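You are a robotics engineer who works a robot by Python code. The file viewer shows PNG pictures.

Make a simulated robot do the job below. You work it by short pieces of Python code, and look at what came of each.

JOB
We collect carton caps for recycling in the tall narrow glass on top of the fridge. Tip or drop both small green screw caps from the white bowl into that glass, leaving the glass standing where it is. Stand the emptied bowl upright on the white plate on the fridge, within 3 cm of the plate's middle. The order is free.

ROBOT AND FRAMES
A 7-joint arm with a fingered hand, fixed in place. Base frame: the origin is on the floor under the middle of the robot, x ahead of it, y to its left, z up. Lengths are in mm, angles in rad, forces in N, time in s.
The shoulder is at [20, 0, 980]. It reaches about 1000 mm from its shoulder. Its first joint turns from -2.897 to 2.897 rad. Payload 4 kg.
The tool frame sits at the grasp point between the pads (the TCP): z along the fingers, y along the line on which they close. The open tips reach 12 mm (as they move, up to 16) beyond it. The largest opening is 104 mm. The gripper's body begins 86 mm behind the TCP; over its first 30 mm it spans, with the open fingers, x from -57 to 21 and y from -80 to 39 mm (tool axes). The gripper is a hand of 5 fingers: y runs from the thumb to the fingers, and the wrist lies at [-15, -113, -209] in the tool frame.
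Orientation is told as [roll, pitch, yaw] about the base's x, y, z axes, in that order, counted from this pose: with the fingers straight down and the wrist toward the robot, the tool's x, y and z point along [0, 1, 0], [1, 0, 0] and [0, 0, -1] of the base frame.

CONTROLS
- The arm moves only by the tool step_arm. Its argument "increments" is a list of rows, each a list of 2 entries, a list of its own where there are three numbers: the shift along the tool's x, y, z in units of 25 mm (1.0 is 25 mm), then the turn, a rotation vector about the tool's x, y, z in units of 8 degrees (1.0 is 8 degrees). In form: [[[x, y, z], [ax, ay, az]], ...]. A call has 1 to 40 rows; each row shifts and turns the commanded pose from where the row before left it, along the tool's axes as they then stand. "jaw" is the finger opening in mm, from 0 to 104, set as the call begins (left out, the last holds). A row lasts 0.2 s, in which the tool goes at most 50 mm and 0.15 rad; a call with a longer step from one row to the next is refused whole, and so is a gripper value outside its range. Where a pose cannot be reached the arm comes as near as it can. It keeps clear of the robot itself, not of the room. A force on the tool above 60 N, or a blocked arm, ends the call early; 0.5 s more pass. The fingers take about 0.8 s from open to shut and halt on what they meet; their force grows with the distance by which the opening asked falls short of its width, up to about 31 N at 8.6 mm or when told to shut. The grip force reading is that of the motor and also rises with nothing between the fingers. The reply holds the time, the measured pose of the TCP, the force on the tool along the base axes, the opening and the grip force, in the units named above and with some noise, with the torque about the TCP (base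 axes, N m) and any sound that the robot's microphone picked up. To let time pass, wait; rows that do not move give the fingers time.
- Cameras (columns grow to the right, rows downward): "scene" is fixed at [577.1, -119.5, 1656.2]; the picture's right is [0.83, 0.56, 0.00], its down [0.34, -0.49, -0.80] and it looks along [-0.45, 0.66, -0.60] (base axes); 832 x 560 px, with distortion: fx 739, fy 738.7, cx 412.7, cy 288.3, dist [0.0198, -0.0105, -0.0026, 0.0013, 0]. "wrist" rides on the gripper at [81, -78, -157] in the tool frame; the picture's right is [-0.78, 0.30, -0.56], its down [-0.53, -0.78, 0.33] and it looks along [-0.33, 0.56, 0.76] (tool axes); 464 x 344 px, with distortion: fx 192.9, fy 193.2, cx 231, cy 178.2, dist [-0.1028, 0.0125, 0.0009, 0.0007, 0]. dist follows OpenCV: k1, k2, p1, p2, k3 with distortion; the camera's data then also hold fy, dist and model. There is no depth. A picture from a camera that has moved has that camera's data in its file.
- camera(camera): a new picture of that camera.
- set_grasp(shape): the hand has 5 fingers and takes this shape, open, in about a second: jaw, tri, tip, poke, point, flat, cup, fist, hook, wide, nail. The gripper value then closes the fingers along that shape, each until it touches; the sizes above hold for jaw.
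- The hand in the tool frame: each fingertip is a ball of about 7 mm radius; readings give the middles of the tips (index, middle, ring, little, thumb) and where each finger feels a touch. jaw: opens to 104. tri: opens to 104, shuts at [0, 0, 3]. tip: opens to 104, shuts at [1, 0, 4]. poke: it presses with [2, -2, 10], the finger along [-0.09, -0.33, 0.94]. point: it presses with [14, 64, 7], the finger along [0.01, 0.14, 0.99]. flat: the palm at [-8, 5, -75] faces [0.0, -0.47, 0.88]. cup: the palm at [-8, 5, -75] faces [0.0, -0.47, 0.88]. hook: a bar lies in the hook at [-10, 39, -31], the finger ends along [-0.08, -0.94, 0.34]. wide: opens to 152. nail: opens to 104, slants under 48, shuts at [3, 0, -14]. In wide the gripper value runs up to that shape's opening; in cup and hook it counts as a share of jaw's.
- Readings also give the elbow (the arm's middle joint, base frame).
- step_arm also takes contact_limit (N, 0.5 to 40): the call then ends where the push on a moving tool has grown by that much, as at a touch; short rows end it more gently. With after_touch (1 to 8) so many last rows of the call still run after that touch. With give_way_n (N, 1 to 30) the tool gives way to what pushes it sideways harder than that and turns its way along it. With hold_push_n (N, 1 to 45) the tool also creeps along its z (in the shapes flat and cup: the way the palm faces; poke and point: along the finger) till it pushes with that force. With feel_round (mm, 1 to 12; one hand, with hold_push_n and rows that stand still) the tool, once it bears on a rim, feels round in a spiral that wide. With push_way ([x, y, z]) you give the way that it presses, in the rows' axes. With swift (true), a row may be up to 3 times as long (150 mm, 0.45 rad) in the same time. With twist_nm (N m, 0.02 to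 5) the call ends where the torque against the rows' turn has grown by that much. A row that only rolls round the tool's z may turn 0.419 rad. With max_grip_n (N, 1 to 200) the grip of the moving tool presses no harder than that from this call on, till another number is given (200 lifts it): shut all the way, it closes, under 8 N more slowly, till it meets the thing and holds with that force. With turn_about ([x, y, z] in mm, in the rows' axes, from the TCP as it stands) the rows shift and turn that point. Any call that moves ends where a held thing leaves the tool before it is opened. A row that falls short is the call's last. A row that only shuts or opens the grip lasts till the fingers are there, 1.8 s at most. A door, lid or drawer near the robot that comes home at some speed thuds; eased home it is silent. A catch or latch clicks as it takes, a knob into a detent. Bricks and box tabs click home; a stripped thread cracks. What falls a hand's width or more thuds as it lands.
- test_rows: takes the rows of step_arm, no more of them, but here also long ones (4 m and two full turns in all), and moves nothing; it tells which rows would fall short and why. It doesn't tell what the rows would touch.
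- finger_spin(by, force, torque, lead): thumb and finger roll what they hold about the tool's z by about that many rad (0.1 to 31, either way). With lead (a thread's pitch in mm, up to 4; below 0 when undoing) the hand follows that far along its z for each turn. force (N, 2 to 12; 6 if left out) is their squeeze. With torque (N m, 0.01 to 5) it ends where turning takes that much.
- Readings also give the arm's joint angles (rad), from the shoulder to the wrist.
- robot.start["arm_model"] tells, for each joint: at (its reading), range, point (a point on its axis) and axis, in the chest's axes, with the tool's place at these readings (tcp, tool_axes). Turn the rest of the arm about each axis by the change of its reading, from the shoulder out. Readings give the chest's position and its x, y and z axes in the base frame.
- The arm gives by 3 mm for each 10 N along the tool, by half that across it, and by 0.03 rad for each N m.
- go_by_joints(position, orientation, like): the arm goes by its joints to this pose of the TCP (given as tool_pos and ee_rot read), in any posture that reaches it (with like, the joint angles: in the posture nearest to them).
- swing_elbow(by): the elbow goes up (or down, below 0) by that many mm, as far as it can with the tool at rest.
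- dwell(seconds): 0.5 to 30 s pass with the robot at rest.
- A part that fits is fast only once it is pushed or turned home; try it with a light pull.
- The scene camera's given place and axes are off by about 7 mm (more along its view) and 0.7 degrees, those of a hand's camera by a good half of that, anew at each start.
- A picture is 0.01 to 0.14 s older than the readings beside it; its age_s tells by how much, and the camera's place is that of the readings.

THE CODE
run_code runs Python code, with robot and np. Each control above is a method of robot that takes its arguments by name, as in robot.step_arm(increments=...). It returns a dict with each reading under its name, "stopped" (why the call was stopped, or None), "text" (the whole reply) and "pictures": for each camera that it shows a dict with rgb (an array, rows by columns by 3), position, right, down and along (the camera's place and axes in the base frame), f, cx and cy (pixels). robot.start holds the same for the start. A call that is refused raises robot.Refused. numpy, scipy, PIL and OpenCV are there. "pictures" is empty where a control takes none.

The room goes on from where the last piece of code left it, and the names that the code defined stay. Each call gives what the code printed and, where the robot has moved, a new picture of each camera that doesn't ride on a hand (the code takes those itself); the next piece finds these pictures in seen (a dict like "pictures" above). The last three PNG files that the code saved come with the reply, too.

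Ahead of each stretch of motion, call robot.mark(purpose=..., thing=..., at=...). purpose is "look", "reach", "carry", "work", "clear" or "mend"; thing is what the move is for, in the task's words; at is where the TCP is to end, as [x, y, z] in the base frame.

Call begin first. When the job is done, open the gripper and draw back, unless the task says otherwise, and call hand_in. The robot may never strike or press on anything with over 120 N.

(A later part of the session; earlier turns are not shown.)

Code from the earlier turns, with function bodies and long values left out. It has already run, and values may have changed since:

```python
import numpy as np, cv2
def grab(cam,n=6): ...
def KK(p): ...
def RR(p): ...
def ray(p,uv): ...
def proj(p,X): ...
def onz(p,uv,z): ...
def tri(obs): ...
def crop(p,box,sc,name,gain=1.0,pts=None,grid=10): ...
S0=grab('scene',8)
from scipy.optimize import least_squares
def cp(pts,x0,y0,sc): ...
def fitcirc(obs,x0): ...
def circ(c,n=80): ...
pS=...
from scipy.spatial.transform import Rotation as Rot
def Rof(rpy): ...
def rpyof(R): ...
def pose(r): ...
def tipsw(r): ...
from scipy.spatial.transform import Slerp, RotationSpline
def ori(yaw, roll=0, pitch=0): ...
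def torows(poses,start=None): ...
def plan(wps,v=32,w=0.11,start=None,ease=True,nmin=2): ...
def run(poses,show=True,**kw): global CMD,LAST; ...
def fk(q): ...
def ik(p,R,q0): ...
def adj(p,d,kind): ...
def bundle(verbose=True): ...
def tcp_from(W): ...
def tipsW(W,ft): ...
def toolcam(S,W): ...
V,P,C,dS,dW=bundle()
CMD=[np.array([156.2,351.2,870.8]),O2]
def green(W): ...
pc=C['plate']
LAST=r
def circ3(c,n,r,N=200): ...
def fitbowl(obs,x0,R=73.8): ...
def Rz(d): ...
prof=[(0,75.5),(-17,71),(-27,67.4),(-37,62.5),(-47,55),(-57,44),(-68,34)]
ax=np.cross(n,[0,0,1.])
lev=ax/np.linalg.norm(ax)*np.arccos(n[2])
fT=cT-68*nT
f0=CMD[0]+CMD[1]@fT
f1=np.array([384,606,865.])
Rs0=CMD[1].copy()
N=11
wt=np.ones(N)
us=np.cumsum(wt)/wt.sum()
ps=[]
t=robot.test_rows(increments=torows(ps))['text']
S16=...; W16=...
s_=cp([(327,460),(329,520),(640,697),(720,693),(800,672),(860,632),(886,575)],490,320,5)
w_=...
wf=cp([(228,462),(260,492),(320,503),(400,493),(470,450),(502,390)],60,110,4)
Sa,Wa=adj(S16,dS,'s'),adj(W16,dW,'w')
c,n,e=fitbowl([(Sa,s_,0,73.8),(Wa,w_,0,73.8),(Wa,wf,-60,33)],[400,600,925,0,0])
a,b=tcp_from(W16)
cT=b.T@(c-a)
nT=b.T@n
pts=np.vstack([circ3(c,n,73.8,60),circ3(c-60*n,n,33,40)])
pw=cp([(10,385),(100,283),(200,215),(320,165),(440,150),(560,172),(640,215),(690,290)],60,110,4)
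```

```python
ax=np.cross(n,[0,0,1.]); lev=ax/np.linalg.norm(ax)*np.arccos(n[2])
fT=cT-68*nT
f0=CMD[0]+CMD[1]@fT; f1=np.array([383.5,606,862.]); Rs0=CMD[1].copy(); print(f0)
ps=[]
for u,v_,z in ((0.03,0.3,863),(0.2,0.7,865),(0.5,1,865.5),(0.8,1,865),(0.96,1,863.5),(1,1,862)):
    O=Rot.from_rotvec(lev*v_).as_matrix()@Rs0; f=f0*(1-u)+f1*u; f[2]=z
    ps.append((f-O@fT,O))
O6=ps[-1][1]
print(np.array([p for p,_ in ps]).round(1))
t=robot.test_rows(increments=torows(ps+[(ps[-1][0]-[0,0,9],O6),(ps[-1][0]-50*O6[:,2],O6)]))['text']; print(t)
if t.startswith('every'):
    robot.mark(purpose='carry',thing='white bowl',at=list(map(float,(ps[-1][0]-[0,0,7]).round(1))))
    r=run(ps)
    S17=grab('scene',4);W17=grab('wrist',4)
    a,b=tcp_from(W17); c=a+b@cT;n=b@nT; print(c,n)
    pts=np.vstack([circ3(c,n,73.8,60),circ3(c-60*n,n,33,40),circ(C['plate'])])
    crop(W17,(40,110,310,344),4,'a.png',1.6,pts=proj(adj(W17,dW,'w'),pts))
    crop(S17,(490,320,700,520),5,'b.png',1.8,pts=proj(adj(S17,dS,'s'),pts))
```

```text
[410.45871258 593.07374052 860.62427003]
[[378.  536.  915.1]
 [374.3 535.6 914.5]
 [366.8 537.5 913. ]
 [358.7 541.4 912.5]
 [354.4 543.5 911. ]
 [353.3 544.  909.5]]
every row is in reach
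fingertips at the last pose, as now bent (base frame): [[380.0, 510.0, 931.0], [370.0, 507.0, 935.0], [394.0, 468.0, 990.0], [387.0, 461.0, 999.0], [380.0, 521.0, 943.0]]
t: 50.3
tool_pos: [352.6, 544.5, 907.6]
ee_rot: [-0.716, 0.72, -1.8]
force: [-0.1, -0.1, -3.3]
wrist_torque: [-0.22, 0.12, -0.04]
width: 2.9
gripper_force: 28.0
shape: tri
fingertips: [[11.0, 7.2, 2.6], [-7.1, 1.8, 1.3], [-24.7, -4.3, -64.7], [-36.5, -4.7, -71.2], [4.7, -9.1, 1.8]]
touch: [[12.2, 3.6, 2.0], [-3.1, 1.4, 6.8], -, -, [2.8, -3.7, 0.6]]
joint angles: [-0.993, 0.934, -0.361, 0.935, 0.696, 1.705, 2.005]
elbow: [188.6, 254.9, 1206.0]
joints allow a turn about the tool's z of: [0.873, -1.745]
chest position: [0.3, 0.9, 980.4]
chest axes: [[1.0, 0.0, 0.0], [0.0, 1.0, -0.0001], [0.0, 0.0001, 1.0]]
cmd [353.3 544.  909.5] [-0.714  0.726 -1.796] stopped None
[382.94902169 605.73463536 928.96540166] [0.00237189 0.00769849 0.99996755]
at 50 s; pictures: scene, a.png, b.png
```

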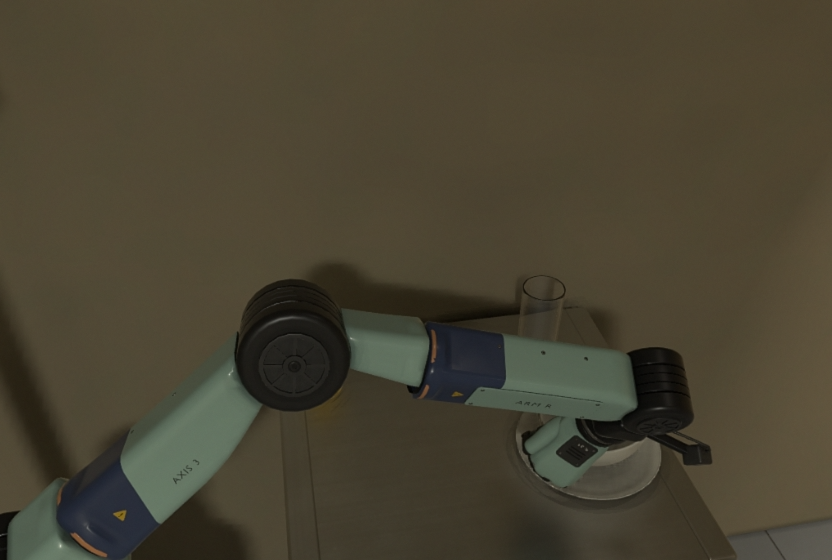

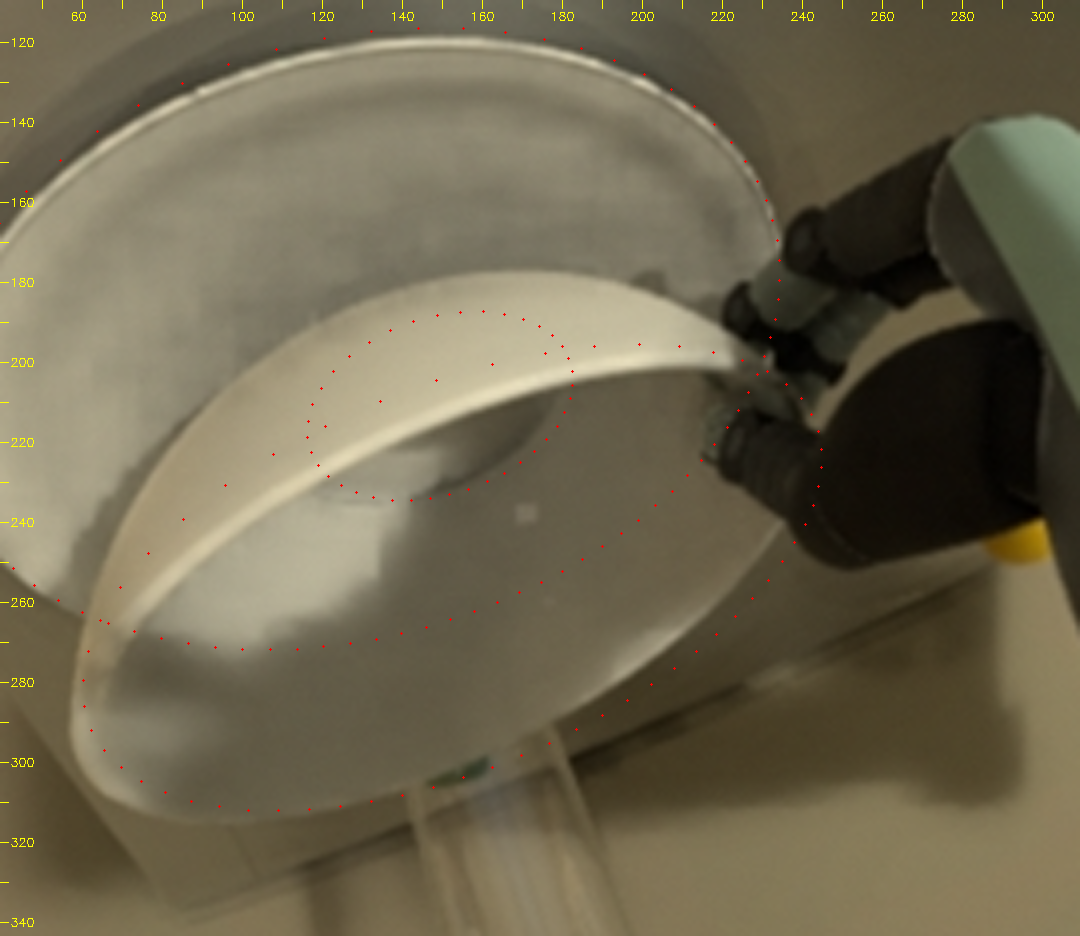

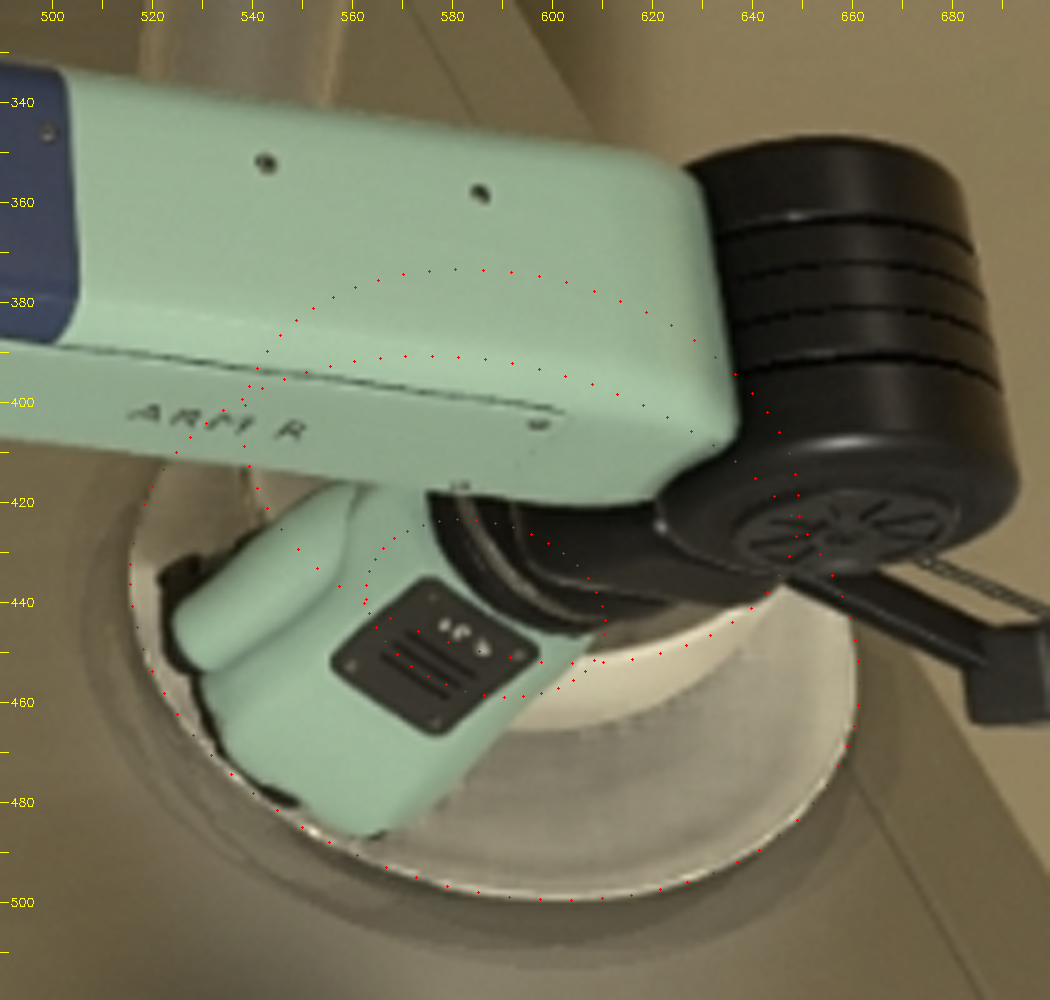

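```python
s_=cp([(243,480),(255,510),(600,660),(660,652),(720,628),(770,598)],490,320,5)
w_=cp([(720,361),(620,366),(500,395),(380,440),(250,512),(140,605),(80,720),(100,785),(220,820),(380,797),(520,738),(660,650),(770,540)],40,110,4)
wf=cp([(322,488),(370,502),(430,494),(500,460),(555,405)],40,110,4)
Sa,Wa=adj(S17,dS,'s'),adj(W17,dW,'w')
c,n,e=fitbowl([(Sa,s_,0,73.8),(Wa,w_,0,73.8),(Wa,wf,-60,33)],[384,606,925,0,0]); print(c,n,np.degrees(np.arccos(n[2])),e,'foot',c-68*n)
if np.hypot(*((c-68*n)[:2]-[383,606.5]))<12 and n[2]>0.985:
    p0=CMD[0].copy(); robot.mark(purpose='carry',thing='white bowl',at=list(map(float,(p0-[0,0,8]).round(1))))
    ps=[(p0-[0,0,dz],O6) for dz in (2.5,5,7,9,11,13)]
    r=run(ps,contact_limit=4.5)
    S18=grab('scene',4);W18=grab('wrist',4)
    a,b=tcp_from(W18); print(a)
    lv=np.array([383,606.5,923.]); zz=np.array([0,0,1.])
    pts=np.vstack([circ3(lv,zz,73.8,60),circ3(lv-60*zz,zz,33,40),circ(C['plate'])])
    crop(W18,(40,110,310,344),4,'a.png',1.6,pts=proj(adj(W18,dW,'w'),pts))
    crop(S18,(490,320,700,520),5,'b.png',1.8,pts=proj(adj(S18,dS,'s'),pts))
```

```text
[382.30122077 606.58273922 928.47346737] [-0.08744664 -0.01423068  0.99606755] 5.082898300351514 1.674954242579053 foot [388.24759239 607.55042526 860.74087368]
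t: 51.8
tool_pos: [353.1, 544.9, 904.2]
ee_rot: [-0.711, 0.723, -1.795]
force: [-0.4, 0.0, -1.8]
wrist_torque: [-0.13, 0.07, 0.0]
width: 3.0
gripper_force: 27.9
shape: tri
fingertips: [[11.0, 7.2, 2.6], [-7.1, 1.8, 1.3], [-24.7, -4.3, -64.7], [-36.5, -4.7, -71.2], [4.2, -7.8, 0.8]]
touch: [[12.0, 5.4, 0.9], [-3.2, 0.0, 6.4], -, -, [1.7, -3.8, 1.1]]
joint angles: [-0.993, 0.935, -0.36, 0.944, 0.695, 1.691, 1.997]
elbow: [185.1, 256.9, 1207.1]
joints allow a turn about the tool's z of: [0.873, -1.745]
chest position: [0.3, 0.9, 980.4]
chest axes: [[1.0, 0.0, 0.0], [0.0, 1.0, -0.0001], [0.0, 0.0001, 1.0]]
stopped in row 5: the force on the tool changed by as much as was asked; the commanded pose now lies on the row's line, as far along as the tool got
cmd [353.1 544.9 904.2] [-0.711  0.723 -1.795] stopped stopped in row 5: the force on the tool changed by as much as was asked; the commanded pose now lies on the row's line, as far along as the tool got
[352.0503706  544.27400191 905.21645982]
at 52 s; pictures: scene, a.png, b.png
```

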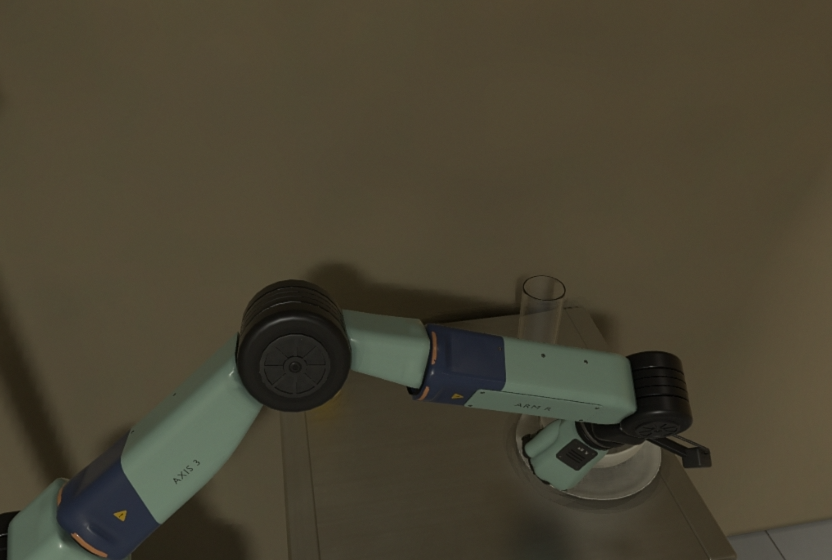

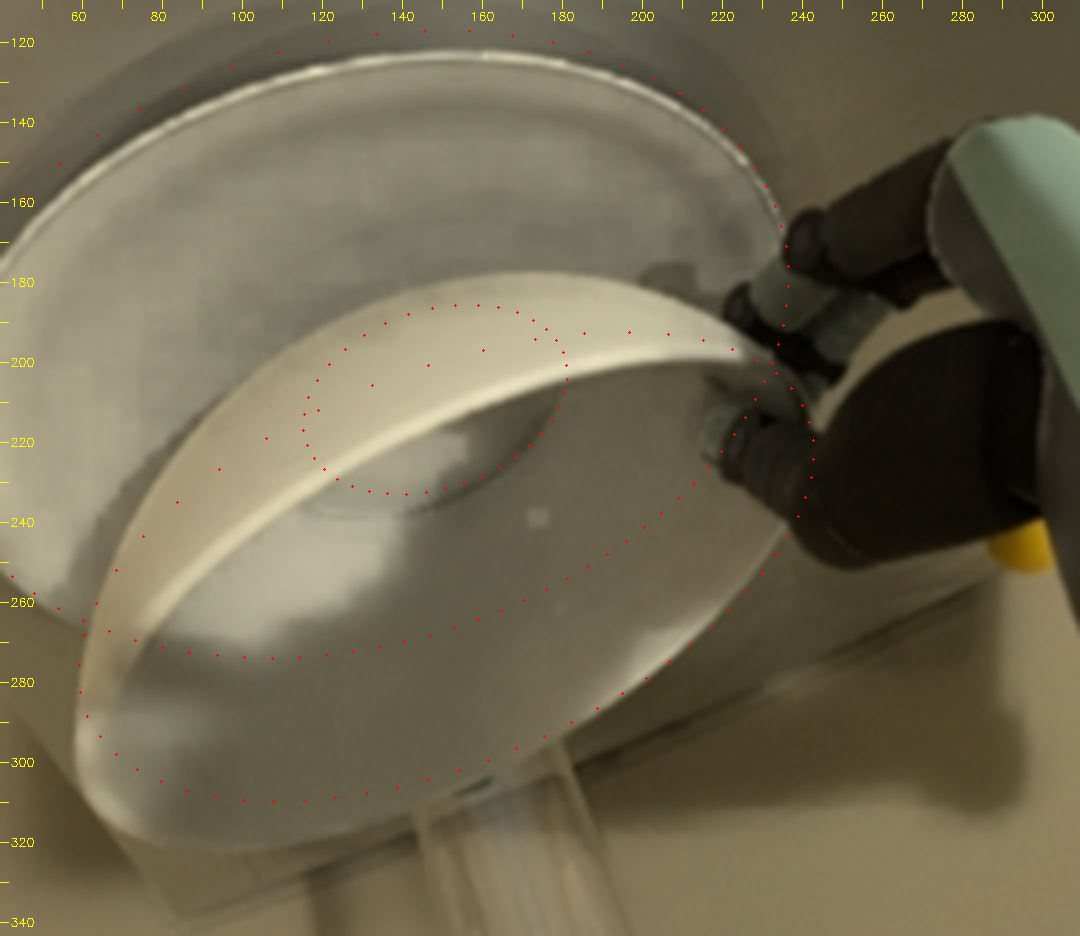

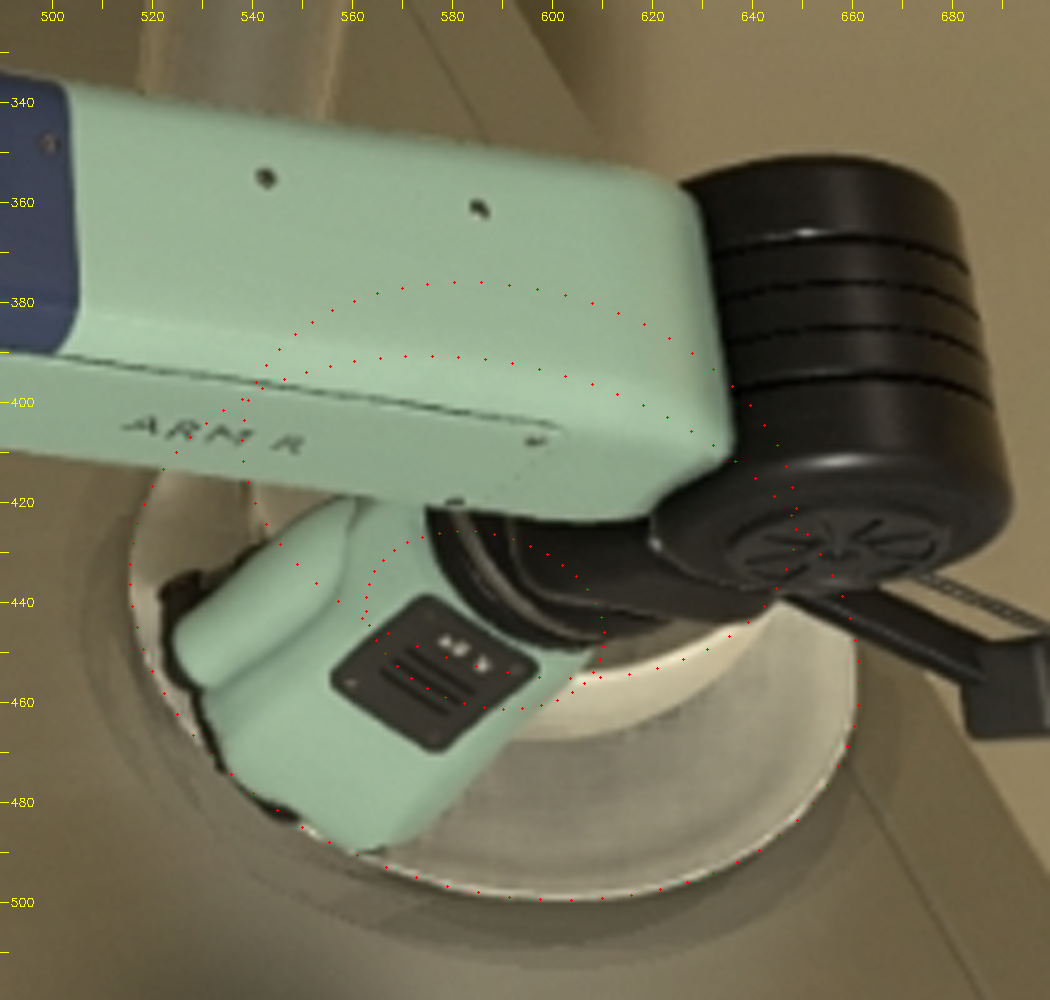

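```python
robot.mark(purpose='clear',thing='white bowl',at=list(map(float,CMD[0].round(1))))
r=run([tuple(CMD)],jaw=25)
S19=grab('scene',4);W19=grab('wrist',4)
T=tipsW(W19,LAST['fingertips']); print(np.c_[np.hypot(T[:,0]-383,T[:,1]-606.5),T[:,2]].round(1))
pts=np.vstack([circ3(lv,zz,73.8,60),circ3(lv-60*zz,zz,33,40),circ(C['plate'])])
crop(W19,(40,110,310,344),4,'a.png',1.6,pts=proj(adj(W19,dW,'w'),pts))
crop(S19,(490,320,700,520),5,'b.png',1.8,pts=proj(adj(S19,dS,'s'),pts))
```

```text
t: 53.2
tool_pos: [353.1, 544.9, 904.2]
ee_rot: [-0.711, 0.723, -1.795]
force: [-0.2, 1.1, 0.0]
mean force: [0.16, 0.12, 0.28]
wrist_torque: [0.0, 0.01, 0.01]
width: 25.0
gripper_force: 0.0
shape: tri
fingertips: [[8.5, 20.0, 4.3], [-7.5, 19.7, 4.5], [-24.6, -7.4, -57.6], [-36.3, -7.9, -62.1], [0.0, -21.4, 2.4]]
joint angles: [-0.993, 0.935, -0.36, 0.944, 0.695, 1.691, 1.997]
elbow: [185.1, 256.9, 1207.1]
joints allow a turn about the tool's z of: [0.873, -1.745]
chest position: [0.3, 0.9, 980.4]
chest axes: [[1.0, 0.0, 0.0], [0.0, 1.0, 0.0], [0.0, 0.0, 1.0]]
cmd [353.1 544.9 904.2] [-0.711  0.723 -1.795] stopped None
[[ 77.8 885.4]
 [ 86.9 893.3]
 [101.7 954.8]
 [108.6 963.4]
 [ 53.4 918. ]]
at 53 s; pictures: scene, a.png, b.png
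```

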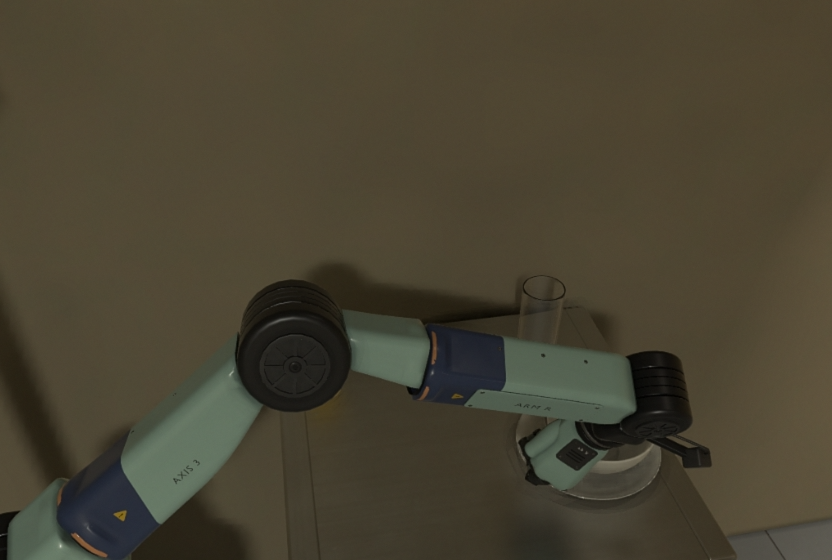

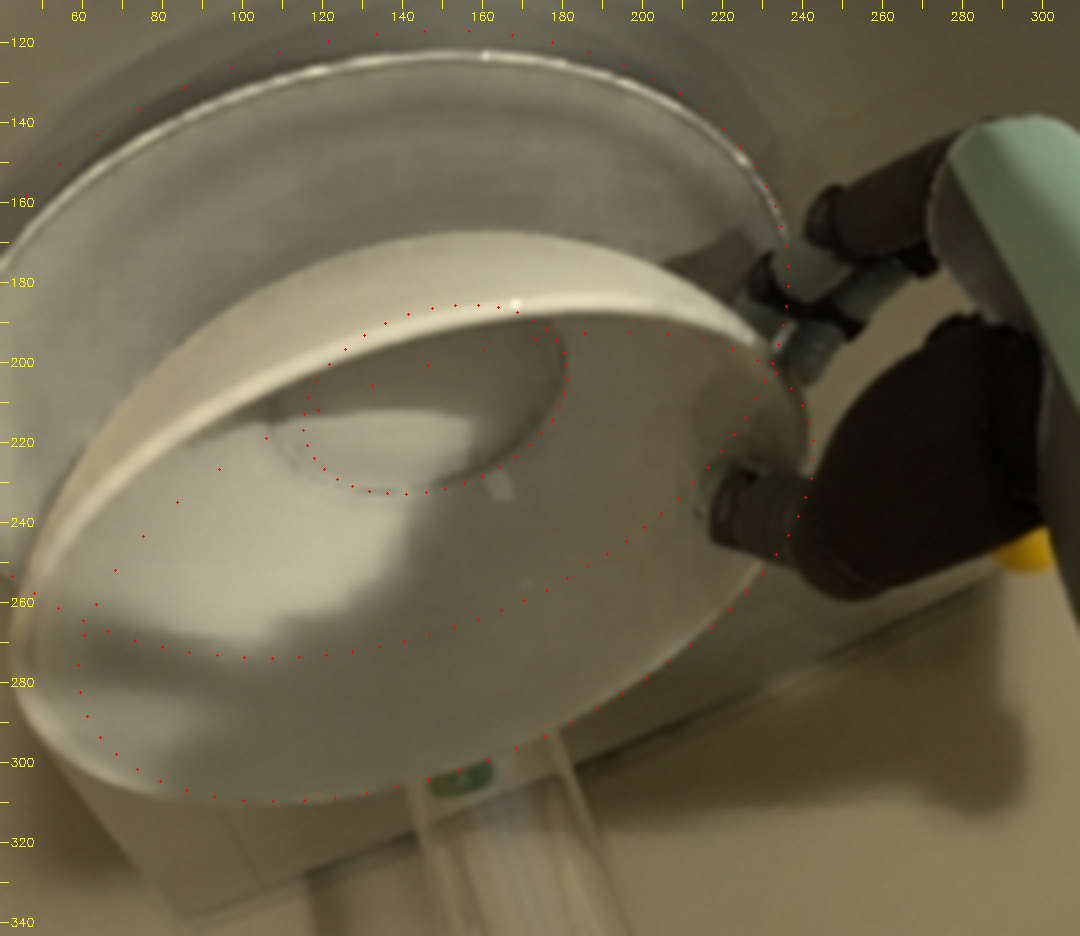

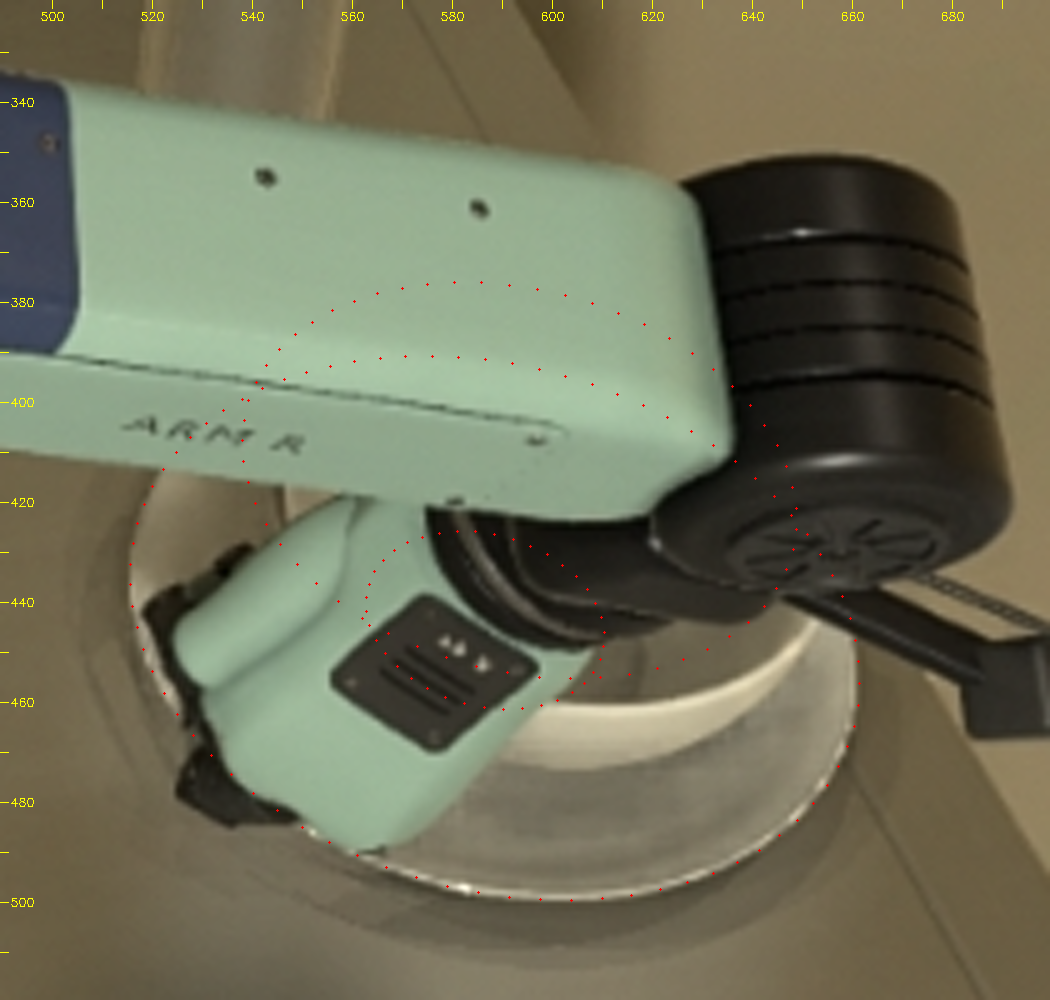

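```python
o=np.array([-0.42,-0.91,0]); p0=CMD[0].copy(); Oc=CMD[1].copy()
ps1=[(p0+o*a_+[0,0,b_],Oc) for a_,b_ in ((2,4),(6,14),(12,29),(20,48),(30,66))]
end=np.array([210,370,1040.]); Oe=ori(-55,8,22)
ps2=plan([(ps1[-1][0]*0.6+end*0.4+[0,0,15],Slerp([0,1],Rot.from_matrix([Oc,Oe]))(0.4).as_matrix()),(end,Oe)],start=list(ps1[-1]),v=30,w=0.1)
t=robot.test_rows(increments=torows(ps1+ps2))['text']; print(t)
if t.startswith('every'):
    robot.mark(purpose='clear',thing='white bowl',at=list(map(float,end)))
    r=run(ps1,show=False); print(r['tool_pos'],r['force'],r['stopped'],r.get('touch'))
    if not r['stopped']: r=run(ps2,jaw=104,max_grip_n=200)
S20=grab('scene',6);W20=grab('wrist',4)
pts=np.vstack([circ(C['plate']),circ(C['glass'],40),circ(C['gb'],40)])
crop(S20,(490,260,690,520),4,'b.png',1.8,pts=proj(adj(S20,dS,'s'),pts))
crop(W20,(0,0,464,344),2,'a.png',1.4,grid=20)
```

```text
every row is in reach
fingertips at the last pose, as now bent (base frame): [[227.0, 359.0, 1027.0], [213.0, 349.0, 1029.0], [206.0, 346.0, 1097.0], [198.0, 340.0, 1104.0], [199.0, 386.0, 1044.0]]
[340.6, 514.5, 967.9] [-0.3, 0.5, 0.6] None None
t: 57.2
tool_pos: [212.6, 368.3, 1037.9]
ee_rot: [-0.148, 0.381, -1.013]
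force: [-0.3, 0.0, -0.2]
wrist_torque: [-0.01, 0.01, -0.01]
width: 95.8
gripper_force: 0.0
shape: tri
fingertips: [[9.0, 58.8, 3.2], [-8.2, 58.7, 4.3], [-26.0, -6.7, -55.2], [-36.3, -7.9, -62.1], [-0.2, -59.4, 2.3]]
joint angles: [-1.475, 0.204, -0.414, 1.587, -0.093, 1.602, 2.009]
elbow: [28.1, 74.3, 1349.7]
joints allow a turn about the tool's z of: [1.222, -3.665]
chest position: [0.3, 0.9, 980.4]
chest axes: [[1.0, 0.0, 0.0], [0.0, 1.0, 0.0], [0.0, 0.0, 1.0]]
cmd [ 210.  370. 1040.] [-0.15   0.38  -1.016] stopped None
at 60 s; pictures: scene, b.png, a.png
```

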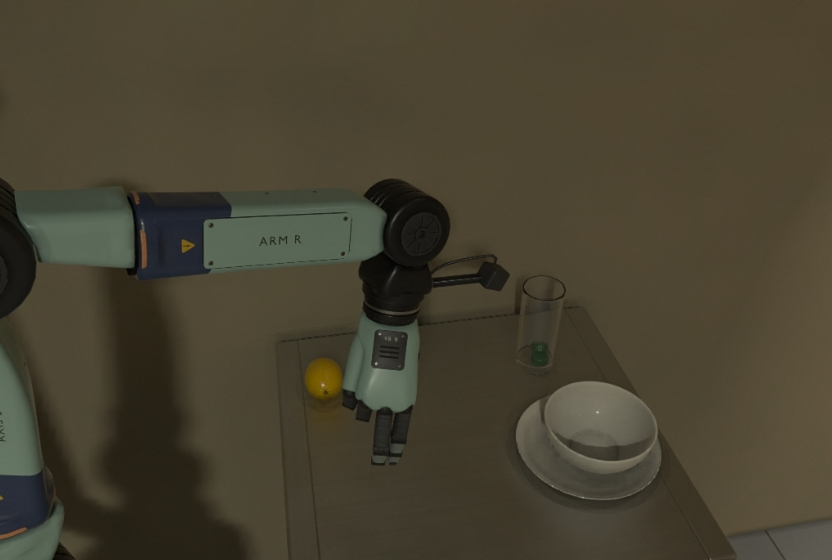

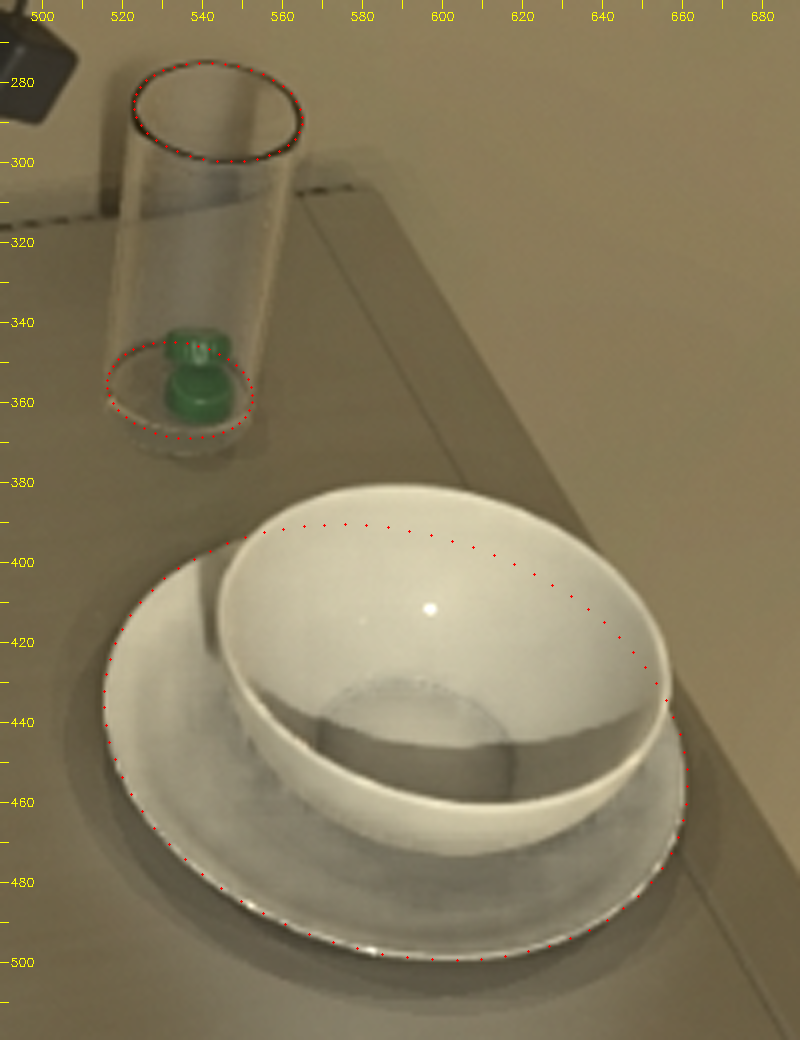

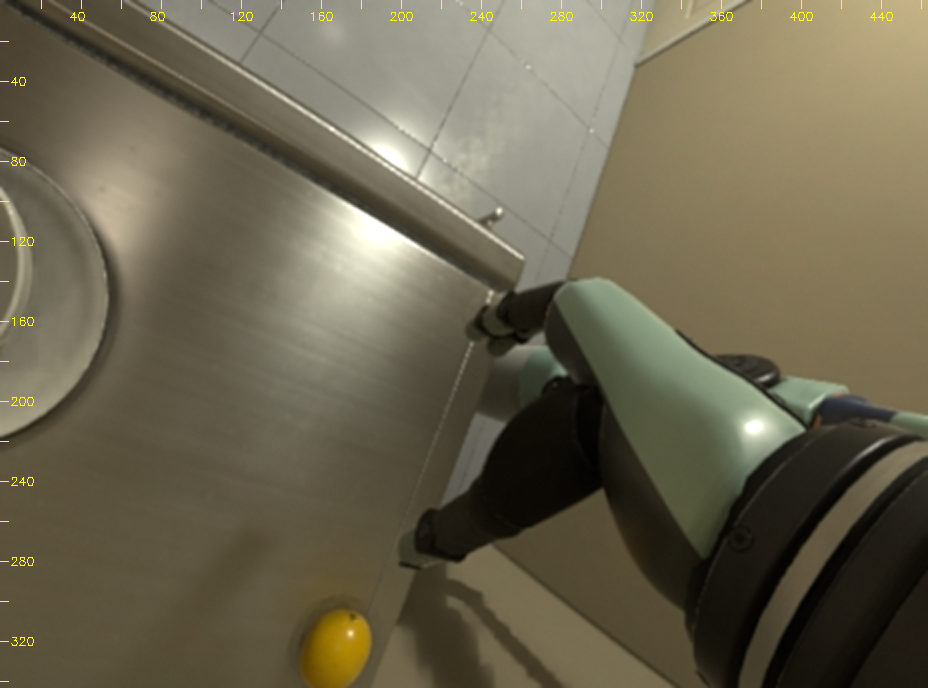

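```python
s_=cp([(400,487),(300,508),(240,555),(220,615),(245,690),(340,770),(500,808),(610,780),(668,690),(640,600),(530,515)],490,260,4)
sf=cp([(318,745),(335,705),(400,680),(470,700),(512,750)],490,260,4)
w_=cp([(620,303),(515,305),(400,335),(280,387),(150,455),(50,555),(20,650),(60,755),(150,793),(260,804),(380,790),(520,745),(670,660),(760,570)],40,110,4)
Sa=adj(S20,dS,'s');Wa=adj(W19,dW,'w')
c,n,e=fitbowl([(Sa,s_,0,73.8),(Sa,sf,-60,33),(Wa,w_,0,73.8)],[390,606,925,0,0]); print(c,'tilt',np.degrees(np.arccos(n[2])),e,'offset',np.hypot(*(c[:2]-pc[:2])))
for z in (921,924,927):
    Q=onz(Sa,s_,z); o_=least_squares(lambda x:np.hypot(Q[:,0]-x[0],Q[:,1]-x[1])-x[2],[380,600,70]); print(z,o_.x.round(1),np.hypot(*(o_.x[:2]-pc[:2])).round(1))
S21=grab('scene',4)
print('change bowl/glass',np.abs(S21['rgb']-S20['rgb'])[260:520,510:690].mean(2).max())
print('lemon vs start',np.abs(S21['rgb']-S0['rgb'])[355:402,300:340].mean())
```

```text
[395.43361846 598.64936168 928.40157496] tilt 0.7671569669738656 1.5686151780535886 offset 14.162816859944417
921 [395.  603.8  73.8] 11.6
924 [395.7 600.9  73.5] 13.3
927 [396.4 598.   73.2] 15.4
change bowl/glass 2.138888888888888
lemon vs start 0.5966533687943263
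at 62 s; pictures: none, as the robot has not moved
```

Request:
hand_in()

```text
Handed in.
```

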